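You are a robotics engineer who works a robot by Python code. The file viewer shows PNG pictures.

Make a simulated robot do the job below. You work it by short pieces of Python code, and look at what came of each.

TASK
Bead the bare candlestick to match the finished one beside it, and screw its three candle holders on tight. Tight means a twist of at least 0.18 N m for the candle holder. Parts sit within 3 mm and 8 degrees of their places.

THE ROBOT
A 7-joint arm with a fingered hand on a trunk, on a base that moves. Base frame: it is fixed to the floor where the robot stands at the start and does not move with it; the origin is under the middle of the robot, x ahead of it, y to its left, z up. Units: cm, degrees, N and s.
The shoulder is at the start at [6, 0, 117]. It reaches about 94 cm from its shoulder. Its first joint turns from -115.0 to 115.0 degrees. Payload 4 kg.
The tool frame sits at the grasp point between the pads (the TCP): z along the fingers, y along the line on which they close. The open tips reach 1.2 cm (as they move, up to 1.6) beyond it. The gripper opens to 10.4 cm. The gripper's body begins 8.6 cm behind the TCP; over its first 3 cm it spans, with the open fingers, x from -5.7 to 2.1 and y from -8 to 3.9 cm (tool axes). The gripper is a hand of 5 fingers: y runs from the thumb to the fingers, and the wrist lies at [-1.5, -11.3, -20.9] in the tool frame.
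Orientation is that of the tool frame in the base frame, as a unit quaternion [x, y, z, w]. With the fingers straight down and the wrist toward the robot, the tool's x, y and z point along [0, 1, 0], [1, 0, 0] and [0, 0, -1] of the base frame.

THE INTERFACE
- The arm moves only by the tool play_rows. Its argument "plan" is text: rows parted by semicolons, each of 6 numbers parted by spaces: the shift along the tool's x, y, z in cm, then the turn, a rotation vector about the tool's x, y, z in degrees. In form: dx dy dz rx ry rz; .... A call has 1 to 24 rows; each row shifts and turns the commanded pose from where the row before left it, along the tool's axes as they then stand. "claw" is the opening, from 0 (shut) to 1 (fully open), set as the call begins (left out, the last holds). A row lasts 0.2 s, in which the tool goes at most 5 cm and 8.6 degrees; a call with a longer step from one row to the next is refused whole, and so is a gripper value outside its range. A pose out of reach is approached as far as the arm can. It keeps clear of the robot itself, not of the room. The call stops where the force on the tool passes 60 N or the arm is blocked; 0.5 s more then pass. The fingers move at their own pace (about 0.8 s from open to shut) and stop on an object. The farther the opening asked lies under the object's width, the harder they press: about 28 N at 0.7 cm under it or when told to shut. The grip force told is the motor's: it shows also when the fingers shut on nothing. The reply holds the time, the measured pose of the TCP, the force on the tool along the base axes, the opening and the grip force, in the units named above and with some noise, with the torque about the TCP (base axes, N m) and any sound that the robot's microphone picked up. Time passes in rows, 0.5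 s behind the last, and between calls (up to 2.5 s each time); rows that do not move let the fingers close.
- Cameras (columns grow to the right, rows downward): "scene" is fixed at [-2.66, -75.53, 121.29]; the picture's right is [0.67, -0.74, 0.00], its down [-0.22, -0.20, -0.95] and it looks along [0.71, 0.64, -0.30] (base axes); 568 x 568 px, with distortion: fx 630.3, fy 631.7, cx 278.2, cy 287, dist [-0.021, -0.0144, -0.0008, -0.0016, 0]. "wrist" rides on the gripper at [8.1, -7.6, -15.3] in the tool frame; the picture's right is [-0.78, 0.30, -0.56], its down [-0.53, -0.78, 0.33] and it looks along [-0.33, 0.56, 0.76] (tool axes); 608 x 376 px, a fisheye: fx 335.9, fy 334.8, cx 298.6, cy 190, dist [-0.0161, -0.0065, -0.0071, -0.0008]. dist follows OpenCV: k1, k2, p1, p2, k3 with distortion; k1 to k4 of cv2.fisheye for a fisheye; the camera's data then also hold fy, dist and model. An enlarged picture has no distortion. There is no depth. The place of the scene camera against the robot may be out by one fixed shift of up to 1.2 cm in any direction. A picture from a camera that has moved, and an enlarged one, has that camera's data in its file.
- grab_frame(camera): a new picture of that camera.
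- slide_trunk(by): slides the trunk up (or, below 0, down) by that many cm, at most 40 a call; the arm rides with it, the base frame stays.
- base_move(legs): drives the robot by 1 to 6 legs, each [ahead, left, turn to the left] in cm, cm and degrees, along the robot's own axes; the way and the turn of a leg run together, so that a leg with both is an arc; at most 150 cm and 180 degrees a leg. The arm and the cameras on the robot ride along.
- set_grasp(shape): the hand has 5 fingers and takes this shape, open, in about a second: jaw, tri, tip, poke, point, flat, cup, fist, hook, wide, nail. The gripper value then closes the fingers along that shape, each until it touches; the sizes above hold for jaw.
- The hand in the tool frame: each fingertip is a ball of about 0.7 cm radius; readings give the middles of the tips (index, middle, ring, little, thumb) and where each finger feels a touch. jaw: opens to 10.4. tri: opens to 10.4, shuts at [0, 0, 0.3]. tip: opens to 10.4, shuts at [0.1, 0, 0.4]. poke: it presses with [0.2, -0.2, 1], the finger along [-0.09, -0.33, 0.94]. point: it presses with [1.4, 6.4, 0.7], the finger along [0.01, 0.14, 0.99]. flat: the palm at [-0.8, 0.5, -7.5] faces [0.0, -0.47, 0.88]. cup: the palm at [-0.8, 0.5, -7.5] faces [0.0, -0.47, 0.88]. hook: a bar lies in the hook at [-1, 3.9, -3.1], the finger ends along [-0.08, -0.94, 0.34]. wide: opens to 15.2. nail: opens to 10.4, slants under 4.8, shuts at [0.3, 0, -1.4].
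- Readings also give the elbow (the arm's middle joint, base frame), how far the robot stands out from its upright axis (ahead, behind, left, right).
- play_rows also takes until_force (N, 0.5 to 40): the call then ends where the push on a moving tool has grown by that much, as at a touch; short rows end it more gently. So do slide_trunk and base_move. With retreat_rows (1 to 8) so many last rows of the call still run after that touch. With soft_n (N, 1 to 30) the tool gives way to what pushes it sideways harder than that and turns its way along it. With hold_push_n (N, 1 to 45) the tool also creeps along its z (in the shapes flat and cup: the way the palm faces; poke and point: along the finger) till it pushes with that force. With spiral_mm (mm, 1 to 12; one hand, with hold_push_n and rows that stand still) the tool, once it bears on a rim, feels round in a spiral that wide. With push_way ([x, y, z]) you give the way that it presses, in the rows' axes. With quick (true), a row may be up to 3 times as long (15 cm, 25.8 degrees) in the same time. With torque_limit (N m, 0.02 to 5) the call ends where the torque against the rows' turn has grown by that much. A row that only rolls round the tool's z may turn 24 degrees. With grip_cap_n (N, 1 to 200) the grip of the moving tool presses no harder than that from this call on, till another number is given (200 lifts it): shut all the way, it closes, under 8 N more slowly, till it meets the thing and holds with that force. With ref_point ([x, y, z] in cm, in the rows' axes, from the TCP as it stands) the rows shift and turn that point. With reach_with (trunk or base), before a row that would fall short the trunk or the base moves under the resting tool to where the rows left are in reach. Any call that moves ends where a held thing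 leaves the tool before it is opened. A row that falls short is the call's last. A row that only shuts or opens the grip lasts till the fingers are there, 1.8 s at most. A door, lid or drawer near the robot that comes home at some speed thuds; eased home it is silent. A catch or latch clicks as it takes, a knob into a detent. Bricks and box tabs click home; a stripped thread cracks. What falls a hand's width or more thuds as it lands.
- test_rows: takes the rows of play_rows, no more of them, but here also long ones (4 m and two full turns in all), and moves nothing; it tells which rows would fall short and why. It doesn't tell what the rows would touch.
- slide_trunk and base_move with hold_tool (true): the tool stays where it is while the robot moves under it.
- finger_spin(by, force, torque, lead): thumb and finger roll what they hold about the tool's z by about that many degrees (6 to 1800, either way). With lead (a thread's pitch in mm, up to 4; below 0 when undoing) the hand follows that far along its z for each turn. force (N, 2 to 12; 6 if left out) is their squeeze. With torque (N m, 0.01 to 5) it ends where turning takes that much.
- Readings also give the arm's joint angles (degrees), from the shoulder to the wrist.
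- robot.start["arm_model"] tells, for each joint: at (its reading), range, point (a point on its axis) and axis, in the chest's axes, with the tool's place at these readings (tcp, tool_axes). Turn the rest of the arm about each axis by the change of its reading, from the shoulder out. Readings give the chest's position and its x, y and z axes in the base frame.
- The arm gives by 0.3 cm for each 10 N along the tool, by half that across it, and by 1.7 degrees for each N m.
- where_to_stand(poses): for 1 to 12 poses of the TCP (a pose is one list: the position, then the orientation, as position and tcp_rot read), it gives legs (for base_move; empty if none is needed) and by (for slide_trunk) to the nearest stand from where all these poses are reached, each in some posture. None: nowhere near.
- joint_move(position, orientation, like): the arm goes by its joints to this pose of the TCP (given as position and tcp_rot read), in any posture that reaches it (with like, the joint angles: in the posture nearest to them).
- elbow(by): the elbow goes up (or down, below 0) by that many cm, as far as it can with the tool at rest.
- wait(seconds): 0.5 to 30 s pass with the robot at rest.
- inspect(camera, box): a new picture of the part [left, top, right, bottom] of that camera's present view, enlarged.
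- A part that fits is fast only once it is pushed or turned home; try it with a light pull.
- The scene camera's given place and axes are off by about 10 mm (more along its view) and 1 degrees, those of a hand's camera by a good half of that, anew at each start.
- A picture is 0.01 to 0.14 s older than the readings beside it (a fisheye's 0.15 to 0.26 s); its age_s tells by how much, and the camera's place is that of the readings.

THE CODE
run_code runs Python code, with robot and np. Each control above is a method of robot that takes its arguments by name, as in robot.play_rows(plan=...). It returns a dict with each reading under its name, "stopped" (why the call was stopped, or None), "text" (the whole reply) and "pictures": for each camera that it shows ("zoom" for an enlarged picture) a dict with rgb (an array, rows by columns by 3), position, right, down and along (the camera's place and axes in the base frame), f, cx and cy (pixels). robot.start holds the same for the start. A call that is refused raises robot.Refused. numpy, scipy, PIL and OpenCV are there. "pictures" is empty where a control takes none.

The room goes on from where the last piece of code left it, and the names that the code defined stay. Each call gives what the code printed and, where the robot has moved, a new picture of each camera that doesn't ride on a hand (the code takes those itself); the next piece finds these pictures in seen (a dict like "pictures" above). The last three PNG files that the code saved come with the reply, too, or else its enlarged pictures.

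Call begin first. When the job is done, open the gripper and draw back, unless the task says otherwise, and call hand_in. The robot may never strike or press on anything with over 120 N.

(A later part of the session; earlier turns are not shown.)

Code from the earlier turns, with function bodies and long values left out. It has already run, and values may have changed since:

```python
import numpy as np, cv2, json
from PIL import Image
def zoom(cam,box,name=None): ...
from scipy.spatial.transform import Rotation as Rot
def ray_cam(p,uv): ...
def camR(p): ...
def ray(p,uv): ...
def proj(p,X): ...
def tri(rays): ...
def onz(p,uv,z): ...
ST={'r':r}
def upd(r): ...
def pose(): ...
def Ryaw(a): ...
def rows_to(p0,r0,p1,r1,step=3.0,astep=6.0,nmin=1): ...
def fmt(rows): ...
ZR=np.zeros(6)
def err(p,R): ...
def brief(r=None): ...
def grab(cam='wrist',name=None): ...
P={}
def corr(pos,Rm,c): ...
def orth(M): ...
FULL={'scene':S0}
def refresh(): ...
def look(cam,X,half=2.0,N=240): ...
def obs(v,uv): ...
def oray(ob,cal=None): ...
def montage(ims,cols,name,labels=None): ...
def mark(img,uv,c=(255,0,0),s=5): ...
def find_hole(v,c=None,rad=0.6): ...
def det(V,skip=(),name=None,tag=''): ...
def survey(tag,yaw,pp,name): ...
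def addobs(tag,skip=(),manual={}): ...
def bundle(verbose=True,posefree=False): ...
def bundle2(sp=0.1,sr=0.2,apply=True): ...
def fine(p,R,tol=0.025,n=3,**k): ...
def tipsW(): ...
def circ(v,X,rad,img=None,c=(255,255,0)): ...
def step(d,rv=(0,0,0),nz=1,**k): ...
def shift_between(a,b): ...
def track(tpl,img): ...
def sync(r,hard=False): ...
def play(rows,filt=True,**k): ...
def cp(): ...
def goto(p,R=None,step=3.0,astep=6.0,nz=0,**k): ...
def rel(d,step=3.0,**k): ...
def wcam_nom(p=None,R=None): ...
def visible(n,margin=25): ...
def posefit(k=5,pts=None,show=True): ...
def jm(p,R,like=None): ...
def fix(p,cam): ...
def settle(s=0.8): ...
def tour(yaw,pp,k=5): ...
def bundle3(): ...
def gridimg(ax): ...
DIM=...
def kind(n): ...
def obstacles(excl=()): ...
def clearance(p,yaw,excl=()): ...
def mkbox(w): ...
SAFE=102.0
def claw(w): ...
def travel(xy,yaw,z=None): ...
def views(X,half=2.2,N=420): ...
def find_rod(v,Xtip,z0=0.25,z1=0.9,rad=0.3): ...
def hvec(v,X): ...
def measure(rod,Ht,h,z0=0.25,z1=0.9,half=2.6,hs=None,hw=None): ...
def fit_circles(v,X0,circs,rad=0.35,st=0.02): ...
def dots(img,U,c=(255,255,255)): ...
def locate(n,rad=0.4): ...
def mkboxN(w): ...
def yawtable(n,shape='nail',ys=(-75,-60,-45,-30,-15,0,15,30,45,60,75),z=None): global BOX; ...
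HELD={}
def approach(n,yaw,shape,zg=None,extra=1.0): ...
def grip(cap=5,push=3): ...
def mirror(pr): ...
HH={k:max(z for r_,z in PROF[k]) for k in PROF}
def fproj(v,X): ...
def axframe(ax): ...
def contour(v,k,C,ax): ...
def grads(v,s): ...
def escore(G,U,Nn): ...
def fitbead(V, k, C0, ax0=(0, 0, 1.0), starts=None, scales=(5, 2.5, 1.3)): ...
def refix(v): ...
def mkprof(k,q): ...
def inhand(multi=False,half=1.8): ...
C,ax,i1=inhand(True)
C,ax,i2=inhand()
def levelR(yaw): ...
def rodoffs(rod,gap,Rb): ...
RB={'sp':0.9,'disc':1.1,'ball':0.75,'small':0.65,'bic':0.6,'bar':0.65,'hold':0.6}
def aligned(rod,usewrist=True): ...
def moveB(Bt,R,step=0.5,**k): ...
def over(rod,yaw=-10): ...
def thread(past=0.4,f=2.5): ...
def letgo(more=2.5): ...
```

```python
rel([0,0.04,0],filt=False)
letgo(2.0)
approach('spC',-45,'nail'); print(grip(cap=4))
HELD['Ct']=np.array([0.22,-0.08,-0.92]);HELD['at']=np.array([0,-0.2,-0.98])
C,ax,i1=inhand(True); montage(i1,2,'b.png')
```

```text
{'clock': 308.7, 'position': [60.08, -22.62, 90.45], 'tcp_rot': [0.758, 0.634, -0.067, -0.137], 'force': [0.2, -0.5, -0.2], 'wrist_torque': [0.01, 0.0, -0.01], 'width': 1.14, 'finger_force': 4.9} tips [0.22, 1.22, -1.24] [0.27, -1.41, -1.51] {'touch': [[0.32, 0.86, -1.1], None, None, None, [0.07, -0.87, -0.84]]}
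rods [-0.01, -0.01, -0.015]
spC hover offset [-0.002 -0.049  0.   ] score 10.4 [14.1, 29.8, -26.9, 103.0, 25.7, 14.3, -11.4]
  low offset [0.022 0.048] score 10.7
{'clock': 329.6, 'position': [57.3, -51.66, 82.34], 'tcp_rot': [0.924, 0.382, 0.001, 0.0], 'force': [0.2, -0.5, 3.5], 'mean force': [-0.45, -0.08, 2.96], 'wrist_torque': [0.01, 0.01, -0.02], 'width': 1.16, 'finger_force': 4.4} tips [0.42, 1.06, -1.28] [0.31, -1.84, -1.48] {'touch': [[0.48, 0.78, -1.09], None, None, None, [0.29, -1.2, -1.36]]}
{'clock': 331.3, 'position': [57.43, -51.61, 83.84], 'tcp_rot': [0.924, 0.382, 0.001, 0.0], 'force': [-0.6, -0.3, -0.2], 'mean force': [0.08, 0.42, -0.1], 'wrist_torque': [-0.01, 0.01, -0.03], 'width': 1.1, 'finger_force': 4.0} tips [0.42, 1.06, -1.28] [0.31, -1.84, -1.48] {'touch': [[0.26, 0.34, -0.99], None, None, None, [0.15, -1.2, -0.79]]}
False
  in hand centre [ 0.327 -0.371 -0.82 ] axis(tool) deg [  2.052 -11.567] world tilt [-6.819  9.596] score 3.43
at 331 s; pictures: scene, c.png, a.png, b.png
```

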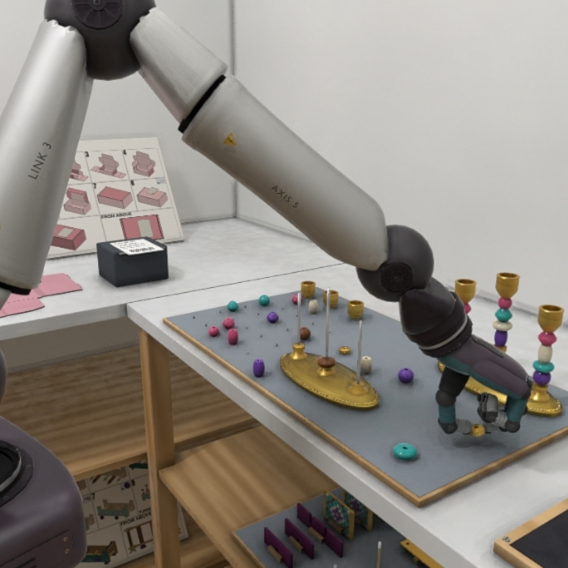

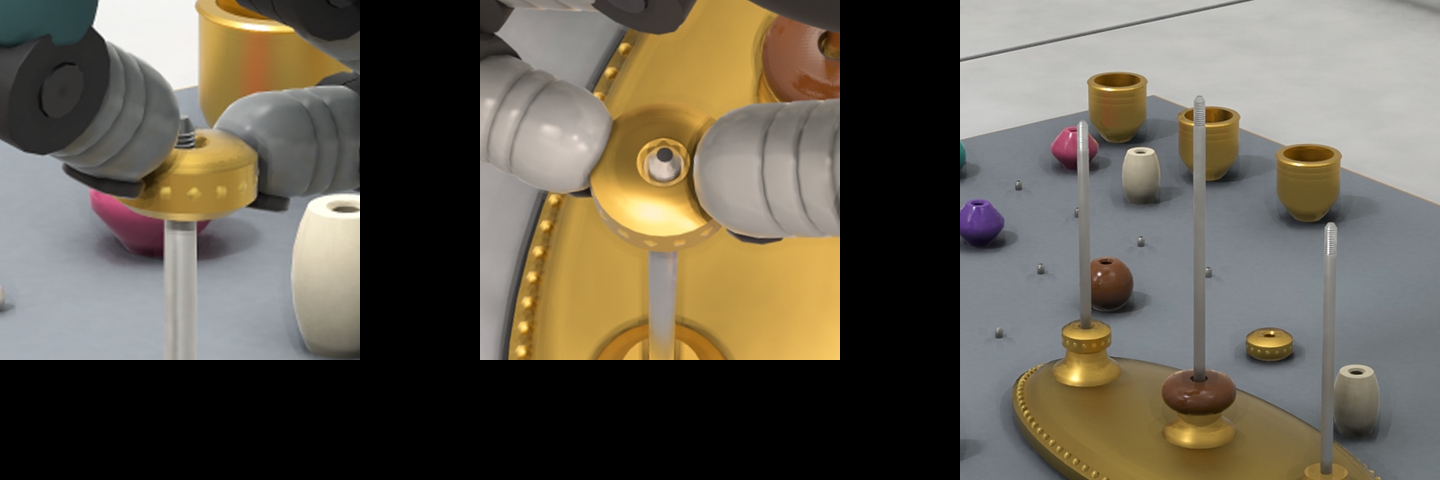

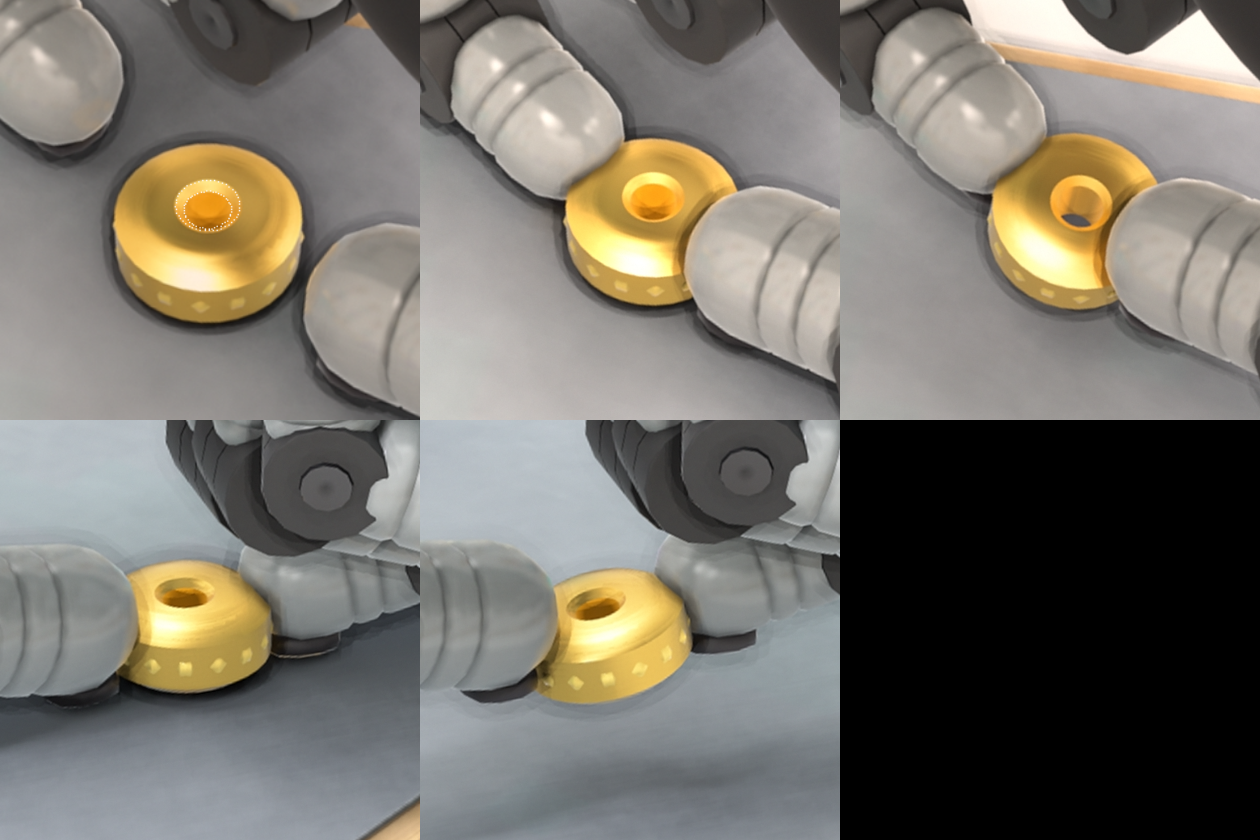

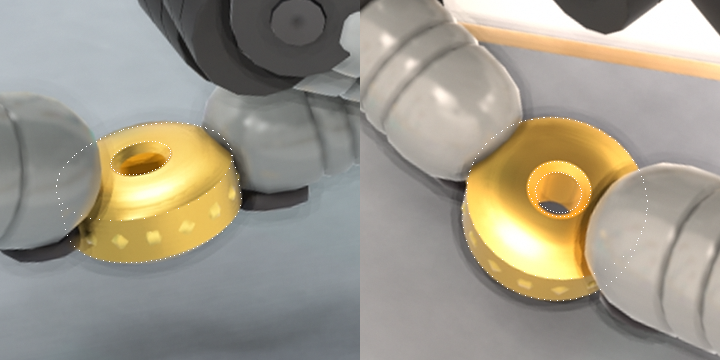

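```python
def inhand(multi=True,half=1.8):
    k=kind(HELD['n']); p,R=cp(); C0=p+R.apply(HELD['Ct']); ax0=R.apply(HELD['at'])
    V=views(C0,half,360); rng=np.random.default_rng(0)
    starts=[np.zeros(6)]+[np.r_[rng.normal(0,0.08,3),rng.normal(0,0.1,2),rng.normal(0,0.06)] for i in range(9 if multi else 0)]
    C,ax,sc,ims=fitbead(V,k,C0,ax0,starts,scales=(4,2.2,1.3))
    HELD['Ct']=R.inv().apply(C-p);HELD['at']=R.inv().apply(ax);HELD['sc']=sc
    print('  in hand centre',HELD['Ct'],'axis(tool) deg',np.degrees(HELD['at'][:2]),'world tilt',np.degrees(ax[:2]),'score %.2f'%sc)
    return C,ax,ims
e=over('rodR')
if e<0.08: print(thread())
```

```text
[1.8, 13.8, -26.3, 98.3, 20.0, 46.9, -26.3] 1.01
  in hand centre [ 0.459 -0.523 -0.985] axis(tool) deg [  4.797 -15.868] world tilt [-3.902  3.503] score 2.69
  gap 2.20 rod offs [(-0.03, 64), (0.03, 46)] xy err [-0.028  0.107]
  in hand centre [ 0.383 -0.463 -0.931] axis(tool) deg [  4.844 -16.067] world tilt [-0.196  0.085] score 2.80
  gap 0.32 rod offs [(-0.02, 91), (0.04, 63)] xy err [ 0.034 -0.062]
  in hand centre [ 0.359 -0.442 -0.888] axis(tool) deg [  5.148 -16.147] world tilt [-0.23   0.402] score 2.80
  gap 0.28 rod offs [(-0.015, 88), (0.04, 58)] xy err [ 0.013 -0.034]
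{'clock': 348.5, 'position': [57.28, -35.32, 92.25], 'tcp_rot': [0.757, 0.637, -0.057, -0.133], 'force': [-0.2, 0.7, 0.2], 'mean force': [-0.1, -0.06, -0.3], 'wrist_torque': [0.01, 0.0, 0.01], 'width': 1.01, 'finger_force': 3.7} tips [0.18, 0.95, -1.33] [0.2, -1.83, -1.48] {'touch': [[0.26, 0.38, -1.15], None, None, None, [0.21, -1.15, -0.81]]}
  went down 1.31 of 1.49
True
at 349 s; pictures: scene, b.png, c.png
```

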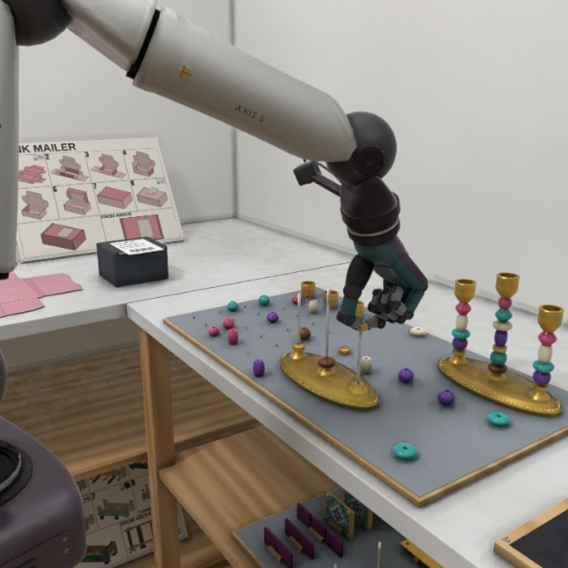

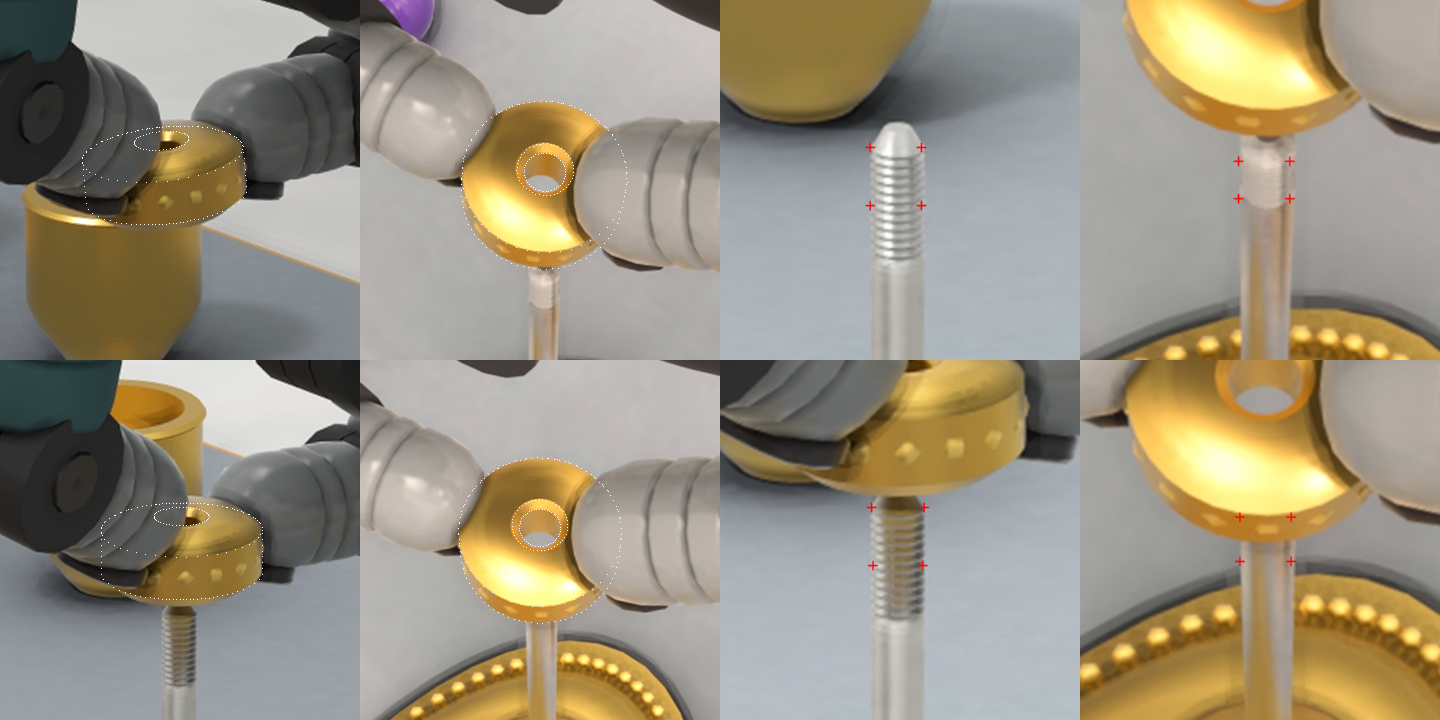

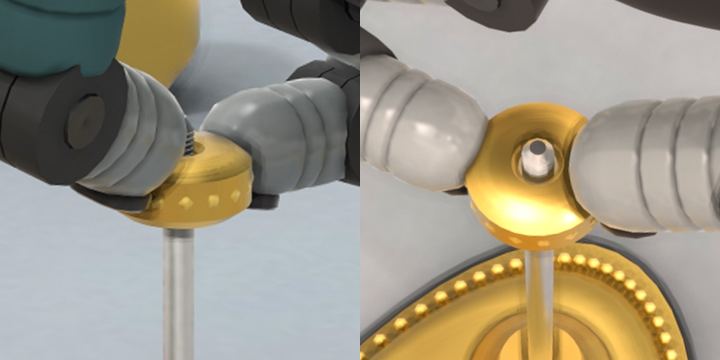

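```python
letgo(2.0)
def ortho(x0,x1,y0,y1,z,ppc=30,tiles=(2,2)):
    W=int((y1-y0)*ppc);H=int((x1-x0)*ppc); yy,xx=np.meshgrid(y1-(np.arange(W)+.5)/ppc,x1-(np.arange(H)+.5)/ppc); out=np.zeros((H,W,3),np.uint8)
    F=fix(FULL['wrist'],'wrist')
    for i in range(tiles[0]):
        for j in range(tiles[1]):
            sl=(slice(i*H//tiles[0],(i+1)*H//tiles[0]),slice(j*W//tiles[1],(j+1)*W//tiles[1])); X=np.c_[xx[sl].ravel(),yy[sl].ravel(),np.full(xx[sl].size,z)]
            u=proj(F,X[::53]); box=[max(0,int(u[:,0].min())-3),max(0,int(u[:,1].min())-3),min(608,int(u[:,0].max())+3),min(376,int(u[:,1].max())+3)]
            if box[2]-box[0]<8 or box[3]-box[1]<8: continue
            zz=fix(zoom('wrist',box),'wrist'); u=fproj(zz,X).astype(np.float32)
            out[sl]=cv2.remap(zz['rgb'],u[:,0].reshape(xx[sl].shape),u[:,1].reshape(xx[sl].shape),cv2.INTER_LINEAR)
    return out
travel([76,-10],10); settle()
o=ortho(54,90,-22,8,83.25,30,(3,3)); Image.fromarray(o).save('a.png')
```

```text
{'clock': 350.4, 'position': [57.18, -35.39, 90.26], 'tcp_rot': [0.756, 0.638, -0.056, -0.134], 'force': [0.2, 0.2, -0.1], 'wrist_torque': [-0.03, 0.0, 0.02], 'width': 1.01, 'finger_force': 4.1} tips [0.18, 0.95, -1.33] [0.2, -1.83, -1.48] {'touch': [[0.29, 0.41, -1.12], None, None, None, [0.19, -1.19, -0.79]]}
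rods [-0.01, -0.01, -0.02]
at 361 s; pictures: scene, c.png, a.png
```

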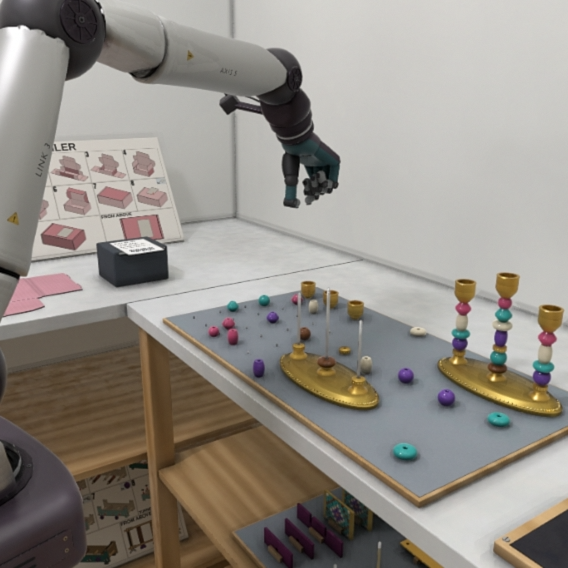

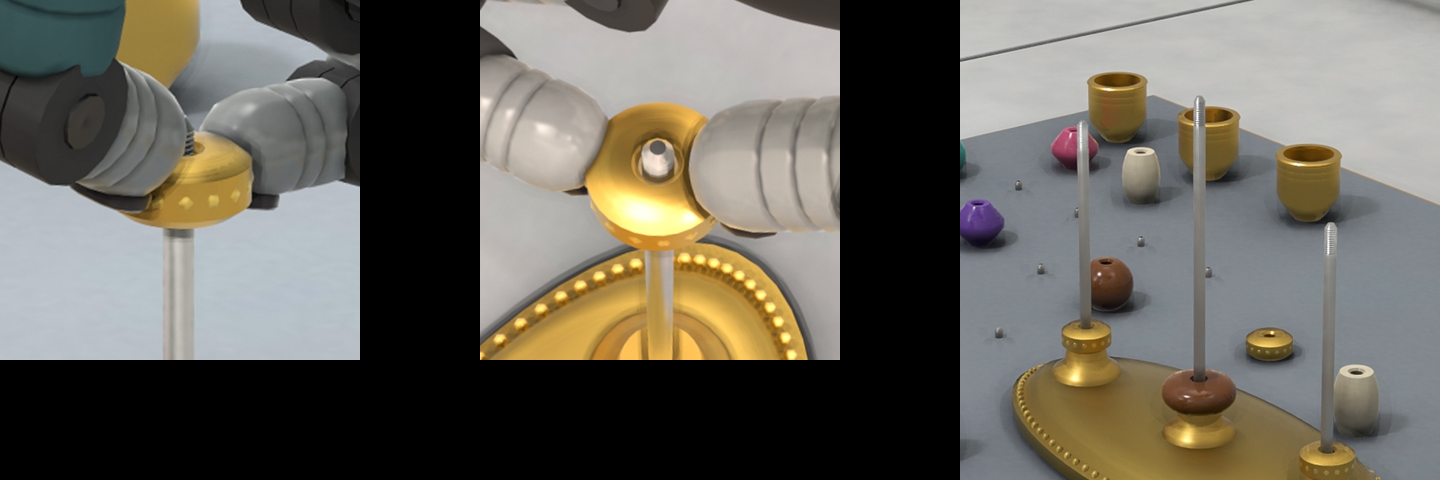

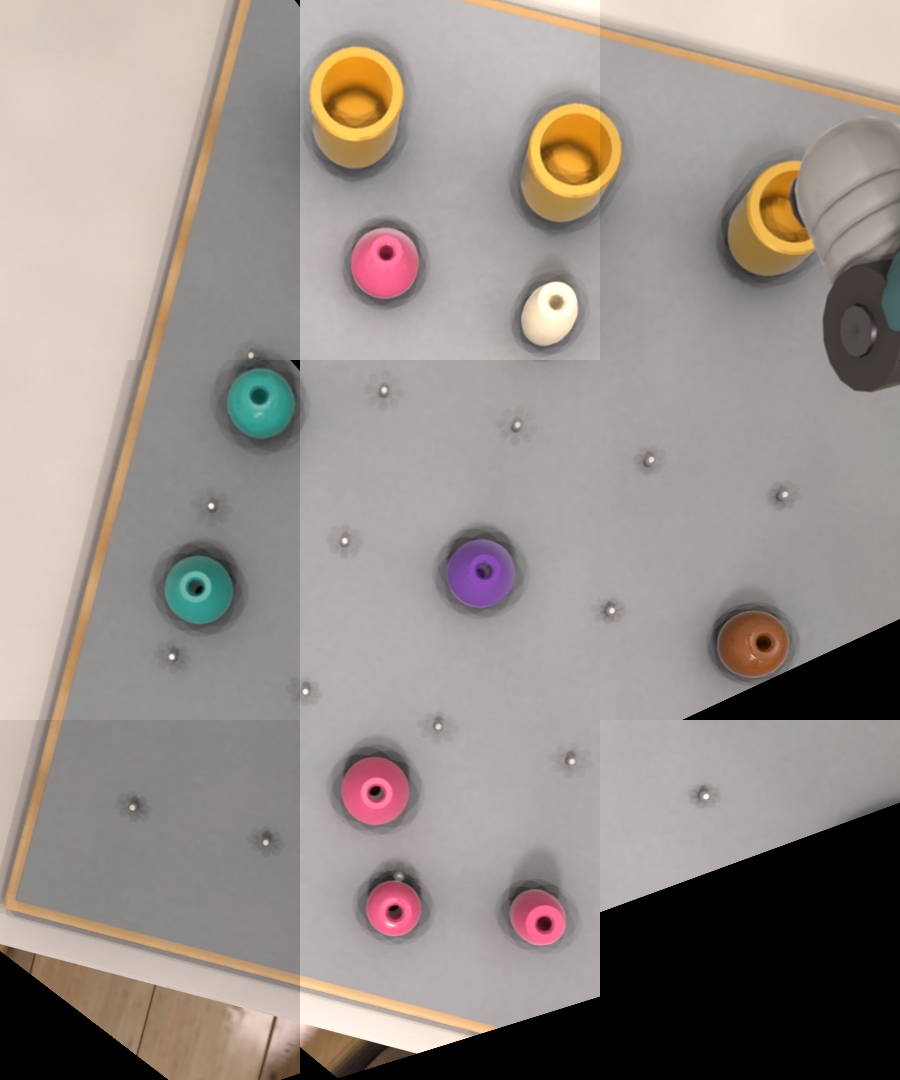

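```python
PINS=[np.array([90-v/30,8-u/30]) for u,v in[(251,355),(384,390),(517,425),(650,460),(783,495),(211,506),(345,541),(611,610),(172,657),(305,691),(438,726),(571,761),(705,796),(133,806),(266,842),(399,877),(665,947)]]
_obst=obstacles
def obstacles(excl=()): return _obst(excl)+[('pin',c,0.15,83.4) for c in PINS]
yawtable('teal_ball','tip')
def pick(n,yaw,shape,zg=None,cap=5,extra=1.0):
    approach(n,yaw,shape,zg,extra); ok=grip(cap); k=kind(n)
    f=np.array(ST['r']['fingertips']); mid=(f[0]+f[4])/2
    HELD['Ct']=np.array([HELD['Ht'][0],mid[1],HELD['Ht'][2]+HH[k]-0.07]); HELD['at']=np.array([0,-0.2 if k=='sp' else 0,-1.]); HELD['at']/=np.linalg.norm(HELD['at'])
    C,ax,i1=inhand(True); montage(i1,2,'b.png')
pick('teal_ball',55,'tip',84.32)
```

```text
teal_ball tip -75:0.8 pin| -60:0.9 pin| -45:0.3 pin| -30:0.2 pin| -15:-0.1 pin| 0:-0.1 pin| 15:-0.1 pin| 30:-0.1 pin| 45:0.2 pin| 60:0.7 pin| 75:0.9 pin|
teal_ball hover offset [0.111 0.075 0.   ] score 10.4 [-2.4, 47.4, 12.0, 63.8, 24.4, 45.2, -60.1]
  low offset [-0.101  0.047] score 10.7
  low offset [0.003 0.032]
{'clock': 378.8, 'position': [76.48, -0.57, 84.17], 'tcp_rot': [0.301, 0.954, 0.0, 0.0], 'force': [0.7, 0.9, 0.3], 'mean force': [-0.31, -0.12, -0.04], 'wrist_torque': [-0.05, 0.02, -0.03], 'width': 1.87, 'finger_force': 5.8} tips [-0.03, 1.74, 0.39] [0.0, -1.54, 0.33] {'touch': [[0.13, 1.24, 0.36], None, None, None, [0.0, -0.92, 0.29]]}
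{'clock': 380.9, 'position': [76.49, -0.51, 85.86], 'tcp_rot': [0.301, 0.954, 0.0, 0.0], 'force': [-0.8, 0.1, -0.5], 'mean force': [-0.33, 0.04, -0.17], 'wrist_torque': [0.01, 0.01, 0.0], 'width': 1.87, 'finger_force': 4.8} tips [-0.03, 1.74, 0.39] [0.0, -1.54, 0.33] {'touch': [[0.07, 1.22, 0.36], None, None, None, [0.01, -0.88, 0.27]]}
  in hand centre [-0.061  0.25   0.484] axis(tool) deg [0.822 0.156] world tilt [-0.584  0.599] score 2.29
at 381 s; pictures: scene, a.png, b.png
```

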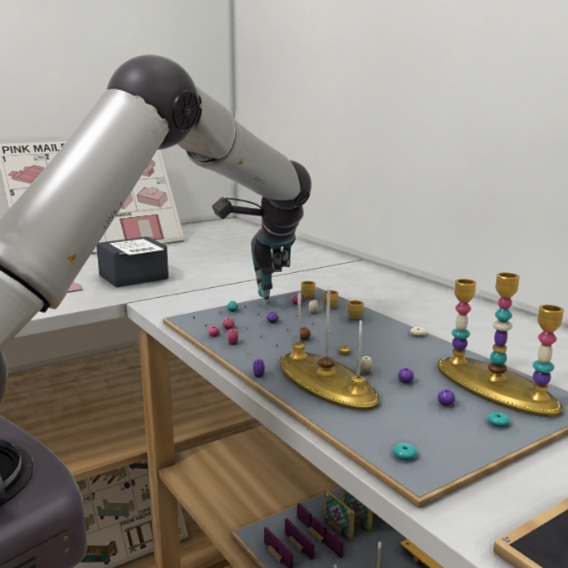

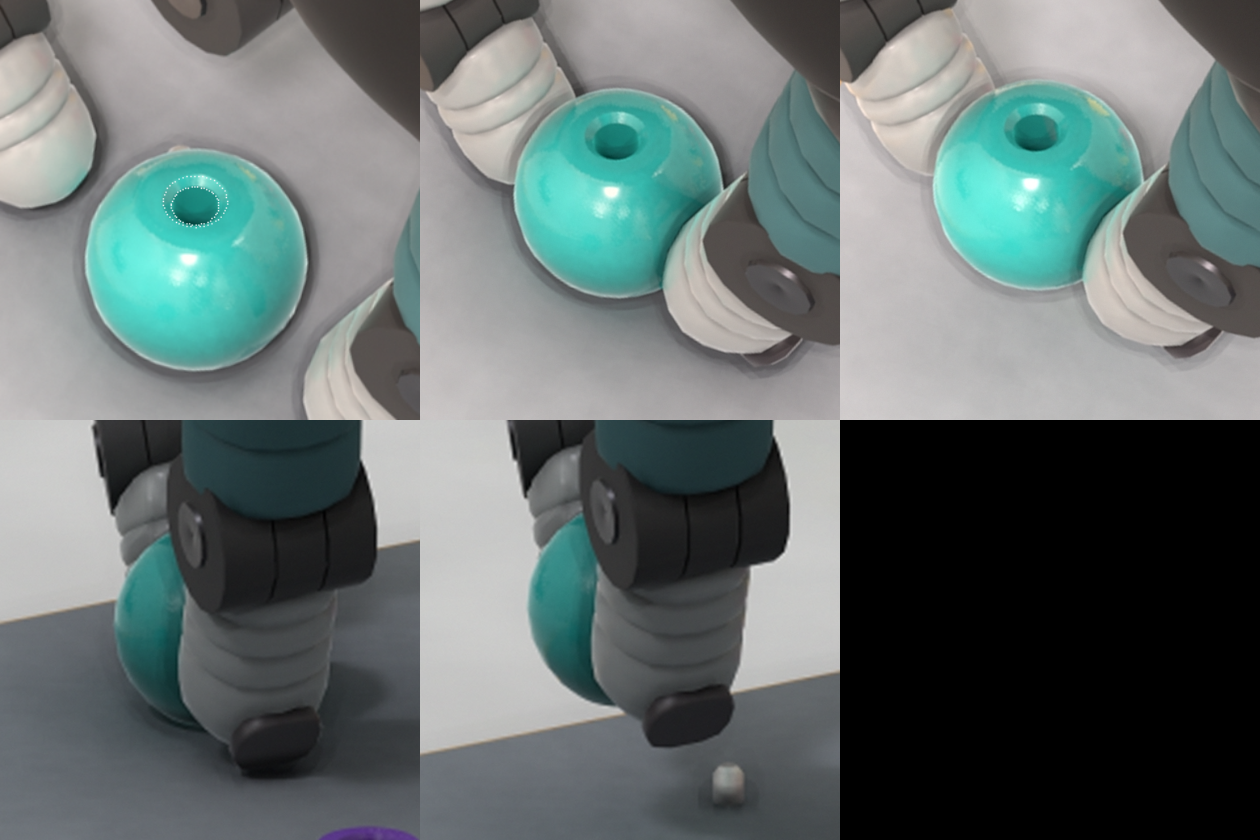

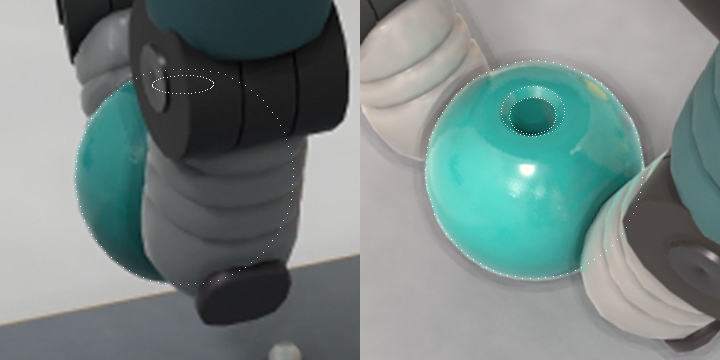

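```python
e=over('rodM',-15)
if e<0.08: print(thread())
```

```text
[-0.4, 2.1, -13.4, 106.0, -0.3, 34.6, 2.7] 1.86
  in hand centre [0.042 0.114 0.345] axis(tool) deg [ 0.363 -0.818] world tilt [-1.06  -0.192] score 3.38
  gap 2.14 rod offs [(-0.01, 117), (0.055, 69)] xy err [-0.038  0.16 ]
  in hand centre [0.053 0.132 0.289] axis(tool) deg [0.818 1.619] world tilt [ 1.413 -0.383] score 3.24
  gap 0.46 rod offs [(-0.01, 118), (0.1, 73)] xy err [0.014 0.036]
{'clock': 397.9, 'position': [58.58, -28.69, 95.32], 'tcp_rot': [0.793, 0.609, 0.007, -0.002], 'force': [-0.6, -0.5, -0.6], 'mean force': [-0.2, -0.13, -0.02], 'wrist_torque': [-0.02, 0.01, 0.03], 'width': 1.95, 'finger_force': 5.3} tips [0.0, 1.61, 0.45] [0.17, -1.46, 0.33] {'touch': [[0.12, 1.21, 0.43], None, None, None, [-0.06, -0.96, 0.36]]}
  went down 2.79 of 2.78
True
at 398 s; pictures: scene, b.png, c.png
```

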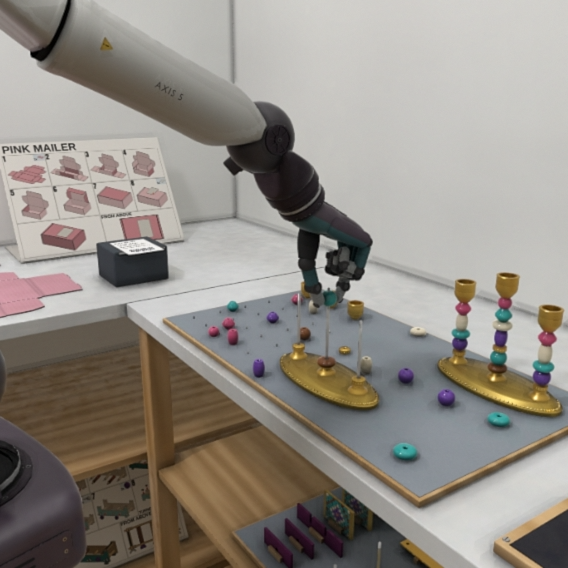

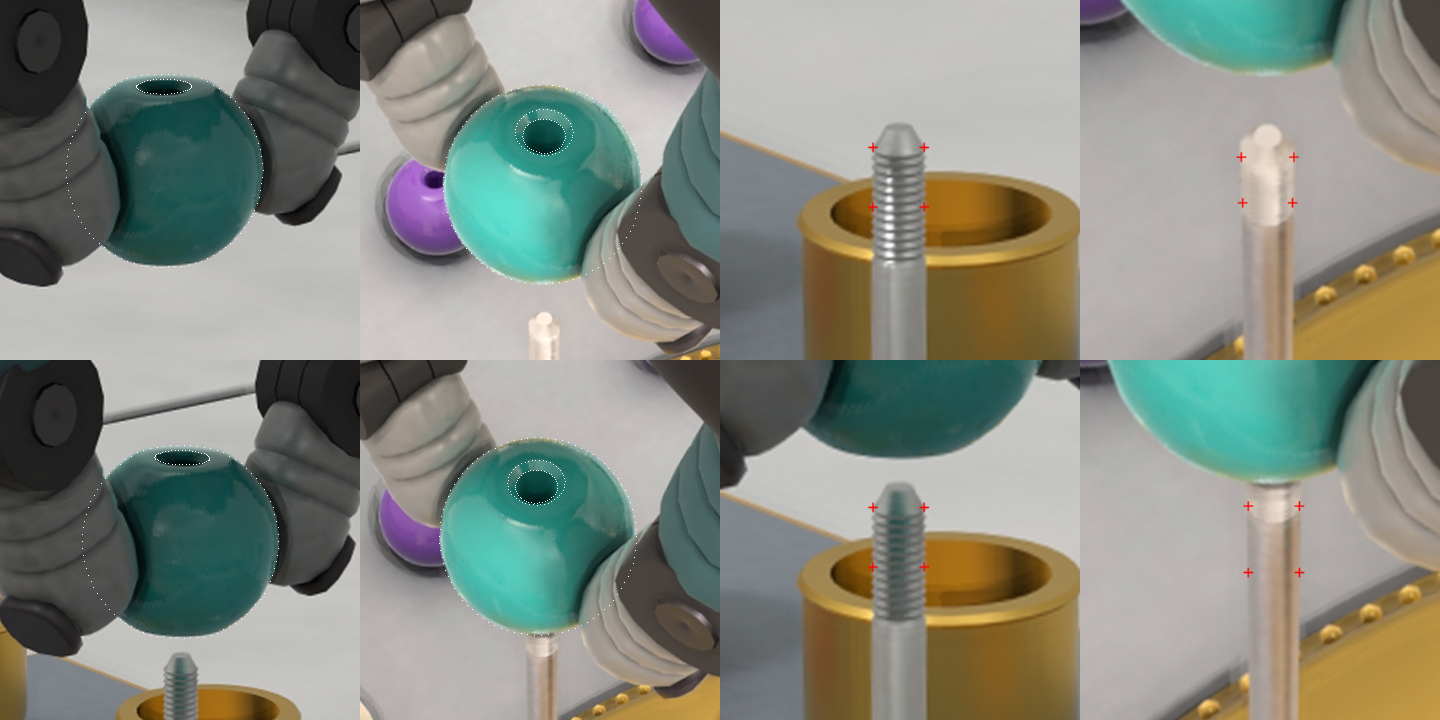

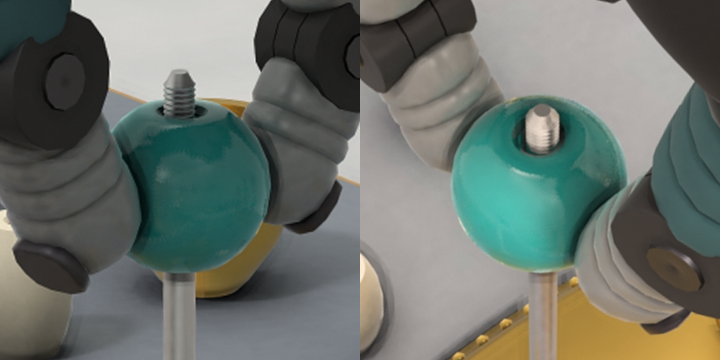

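```python
letgo(2.5)
STACK={'rodL':['spA'],'rodM':['brown_disc','teal_ball'],'rodR':['spC']}
def obstacles(excl=()):
    ob=[]
    for o in _obst(excl):
        if o[0] in('rodLb','rodMb','rodRb'): o=(o[0],o[1],1.3,85.45+sum(DIM[kind(q)][1] for q in STACK[o[0][:4]]))
        ob.append(o)
    return ob+[('pin',c,0.15,83.4) for c in PINS]
for q,s_ in[('purp_ballB','tip'),('purp_ballA','tip'),('spB','nail')]: yawtable(q,s_,ys=(-30,-15,0,15,30,45,60,75,90))
pick('purp_ballB',-15,'tip',84.32)
```

```text
{'clock': 400.1, 'position': [58.6, -28.73, 92.8], 'tcp_rot': [0.793, 0.609, 0.007, -0.002], 'force': [0.1, -0.9, -0.2], 'wrist_torque': [0.04, 0.0, -0.01], 'width': 1.79, 'finger_force': 5.5} tips [0.0, 1.61, 0.45] [-0.08, -1.48, 0.31] {'touch': [[0.14, 1.11, 0.42], None, None, None, [-0.19, -0.91, 0.36]]}
rods [-0.01, -0.01, -0.02]
purp_ballB tip -30:1.5 fbase| -15:1.6 fbase| 0:1.5 fbase| 15:1.8 fbase| 30:1.0 finM| 45:1.5 finM| 60:1.7 teal_discB| 75:1.3 teal_discB| 90:0.5 finR|
purp_ballA tip -30:1.0 rodR| -15:1.1 rodR| 0:1.0 rodR| 15:1.4 finL| 30:0.8 finL| 45:1.7 finL| 60:1.7 cream_barB| 75:1.1 cream_barB| 90:-0.0 finM|
spB nail -30:-0.2 rodL| -15:-0.2 rodL| 0:-0.2 rodM| 15:-0.1 rodM| 30:-0.1 rodM| 45:0.6 rodM| 60:0.6 rodM| 75:0.6 rodM| 90:1.0 rodM|
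purp_ballB hover offset [-0.022  0.042  0.   ] score 9.8 [24.3, 27.8, -8.0, 96.5, 33.8, 23.1, -42.7]
  low offset [-0.002 -0.083] score 10.3
  low offset [-0.023  0.028]
{'clock': 420.6, 'position': [63.72, -44.33, 84.36], 'tcp_rot': [0.793, 0.609, -0.001, 0.002], 'force': [1.3, 0.4, 1.2], 'mean force': [0.33, -0.25, 1.48], 'wrist_torque': [0.02, -0.02, 0.01], 'width': 1.41, 'finger_force': 4.9} tips [-0.05, 1.51, 0.5] [0.04, -1.58, 0.27] {'touch': [[0.12, 1.17, 0.55], None, None, None, [0.05, -0.98, 0.3]]}
{'clock': 422.8, 'position': [63.63, -44.39, 85.84], 'tcp_rot': [0.793, 0.609, -0.001, 0.001], 'force': [0.4, 0.1, -0.8], 'mean force': [-0.06, -0.25, -0.19], 'wrist_torque': [0.01, 0.0, 0.03], 'width': 1.4, 'finger_force': 4.8} tips [-0.05, 1.51, 0.5] [0.04, -1.58, 0.27] {'touch': [[-0.03, 1.11, 0.35], None, None, None, [0.0, -0.97, 0.28]]}
  in hand centre [0.036 0.097 0.475] axis(tool) deg [0.148 2.081] world tilt [ 2.049 -0.396] score 3.07
at 423 s; pictures: scene, c.png, a.png, b.png
```

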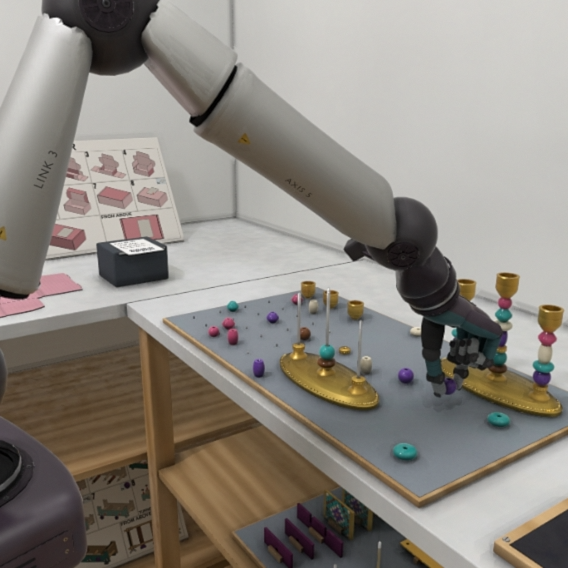

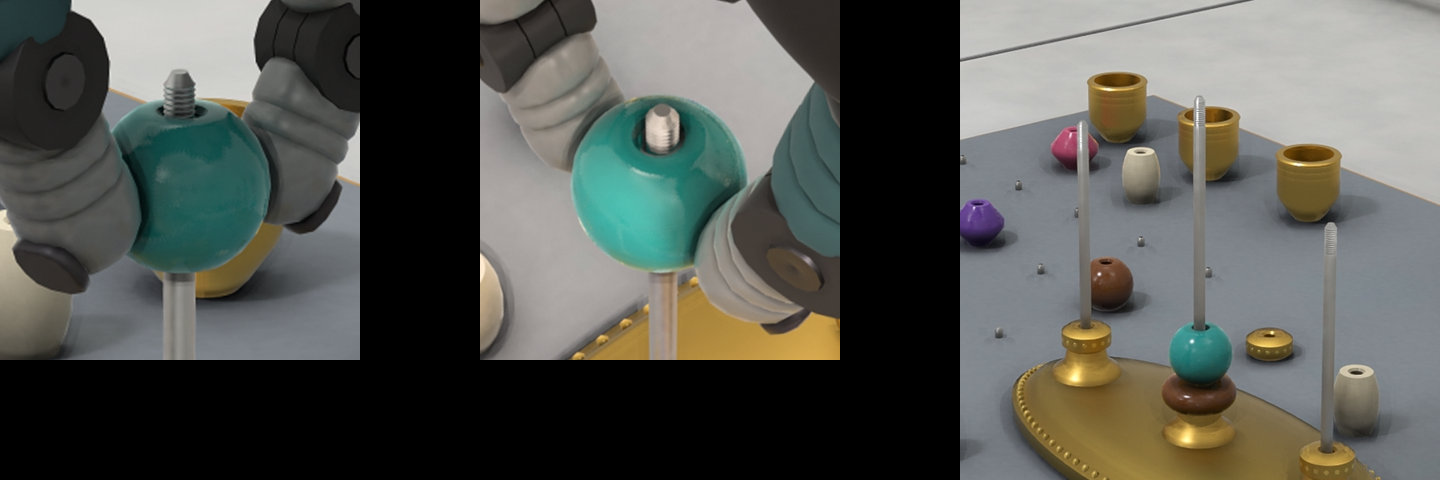

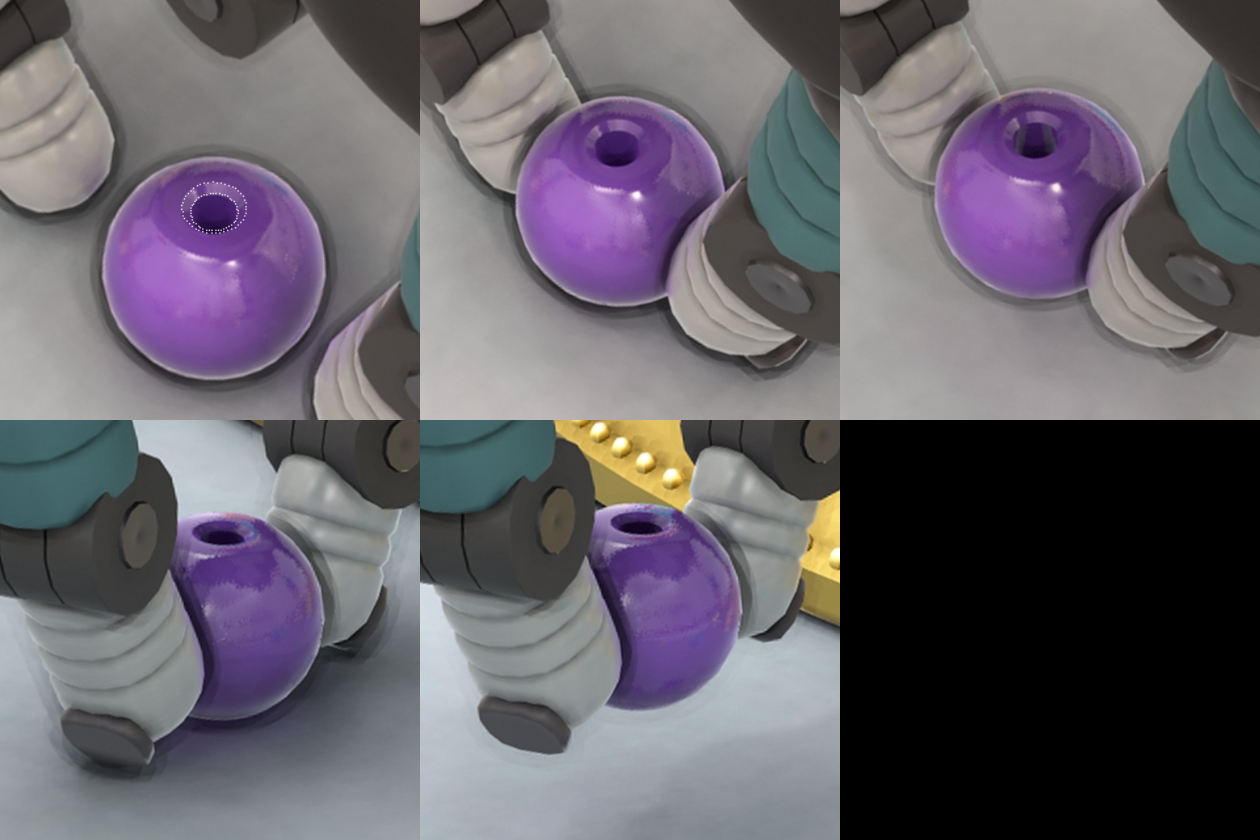

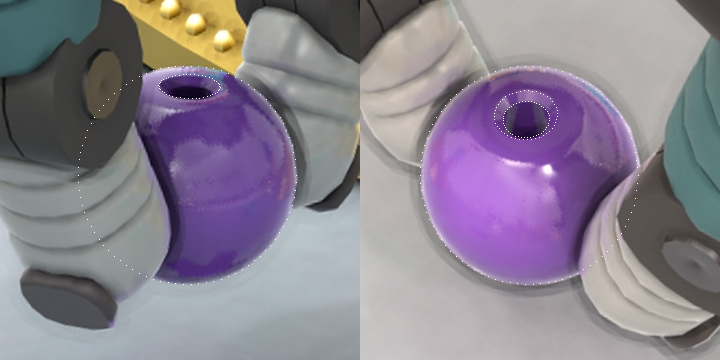

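```python
e=over('rodR',-15)
if e<0.08: print(thread())
```

```text
[9.5, 3.7, -14.6, 109.3, 13.7, 28.9, -18.2] 1.4
  in hand centre [0.06  0.063 0.421] axis(tool) deg [0.177 2.92 ] world tilt [ 0.818 -0.189] score 3.15
  gap 2.05 rod offs [(-0.02, 64), (0.06, 75)] xy err [0.018 0.052]
  in hand centre [ 0.143 -0.023  0.27 ] axis(tool) deg [0.252 3.132] world tilt [ 1.043 -0.172] score 3.00
  gap 0.55 rod offs [(-0.02, 63), (0.04, 78)] xy err [-0.087  0.092]
  in hand centre [0.115 0.015 0.337] axis(tool) deg [0.23  3.037] world tilt [ 0.945 -0.168] score 3.08
  gap 0.48 rod offs [(-0.03, 65), (0.02, 77)] xy err [-0.    -0.035]
{'clock': 439.1, 'position': [56.96, -35.14, 92.82], 'tcp_rot': [0.794, 0.608, 0.013, 0.014], 'force': [0.4, -0.6, 0.1], 'mean force': [0.65, -0.72, -0.18], 'wrist_torque': [0.0, -0.01, 0.04], 'width': 1.38, 'finger_force': 5.0} tips [-0.01, 1.58, 0.49] [0.04, -1.58, 0.27] {'touch': [[-0.02, 1.12, 0.37], None, None, None, [-0.05, -0.97, 0.19]]}
  went down 2.84 of 2.81
True
at 439 s; pictures: scene, b.png, c.png
```

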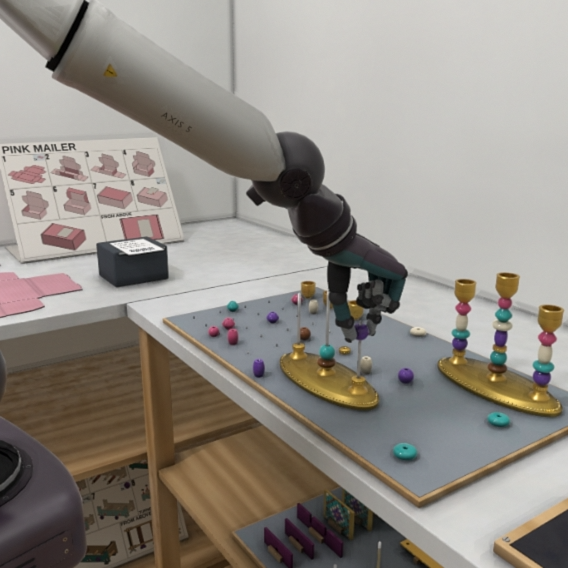

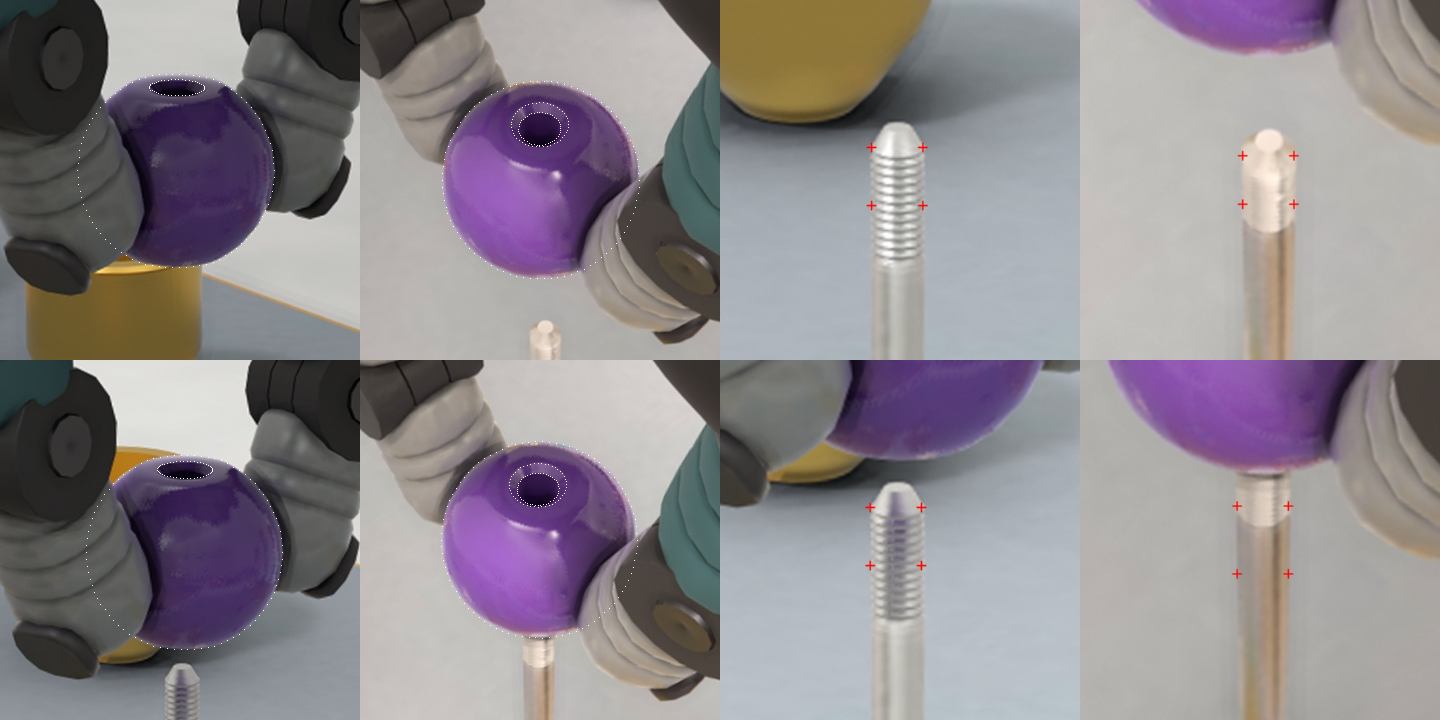

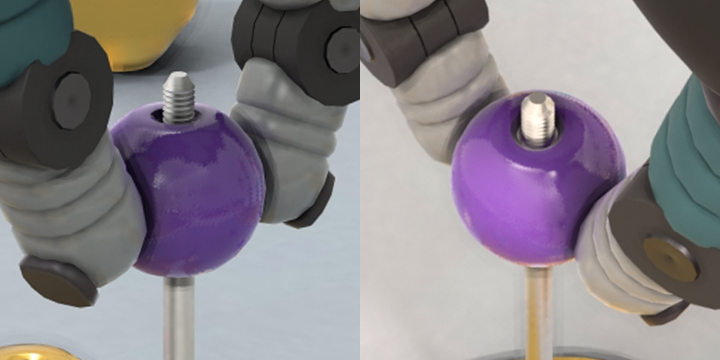

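```python
_letgo=letgo
def letgo(more=2.5):
    _letgo(more); STACK[HELD['rod']].append(HELD['n']); print(STACK)
letgo(2.5)
pick('purp_ballA',52,'tip',84.32)
```

```text
{'clock': 441.3, 'position': [56.84, -35.27, 90.32], 'tcp_rot': [0.793, 0.609, 0.013, 0.014], 'force': [0.1, 0.4, -0.1], 'wrist_torque': [-0.02, -0.01, -0.03], 'width': 1.38, 'finger_force': 5.1} tips [0.03, 1.57, 0.45] [0.04, -1.58, 0.27] {'touch': [[0.01, 1.07, 0.43], None, None, None, [-0.06, -1.05, 0.33]]}
rods [-0.01, -0.01, -0.02]
{'rodL': ['spA'], 'rodM': ['brown_disc', 'teal_ball'], 'rodR': ['spC', 'purp_ballB']}
purp_ballA hover offset [ 0.028 -0.058  0.   ] score 10.2 [28.7, 40.0, -1.9, 76.0, 42.4, 65.3, -101.0]
  low offset [0.072 0.066] score 10.2
  low offset [-0.063  0.027]
{'clock': 462.9, 'position': [65.95, -37.03, 84.27], 'tcp_rot': [0.325, 0.946, 0.0, 0.0], 'force': [-0.7, 0.1, 0.2], 'mean force': [0.22, -0.4, -0.14], 'wrist_torque': [0.03, 0.01, 0.01], 'width': 1.85, 'finger_force': 5.5} tips [0.13, 1.73, 0.4] [0.0, -1.45, 0.28] {'touch': [[0.01, 1.19, 0.38], None, None, None, [0.07, -0.91, 0.26]]}
{'clock': 465.0, 'position': [66.09, -37.03, 85.71], 'tcp_rot': [0.325, 0.946, 0.0, -0.001], 'force': [-0.5, -0.6, -0.9], 'mean force': [-0.01, 0.09, -0.21], 'wrist_torque': [0.0, 0.0, 0.0], 'width': 1.85, 'finger_force': 4.8} tips [0.13, 1.73, 0.4] [0.0, -1.45, 0.28] {'touch': [[0.06, 1.21, 0.43], None, None, None, [0.02, -0.85, 0.32]]}
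  in hand centre [0.075 0.181 0.382] axis(tool) deg [0.831 0.703] world tilt [-0.222  1.065] score 2.33
at 465 s; pictures: scene, c.png, a.png, b.png
```

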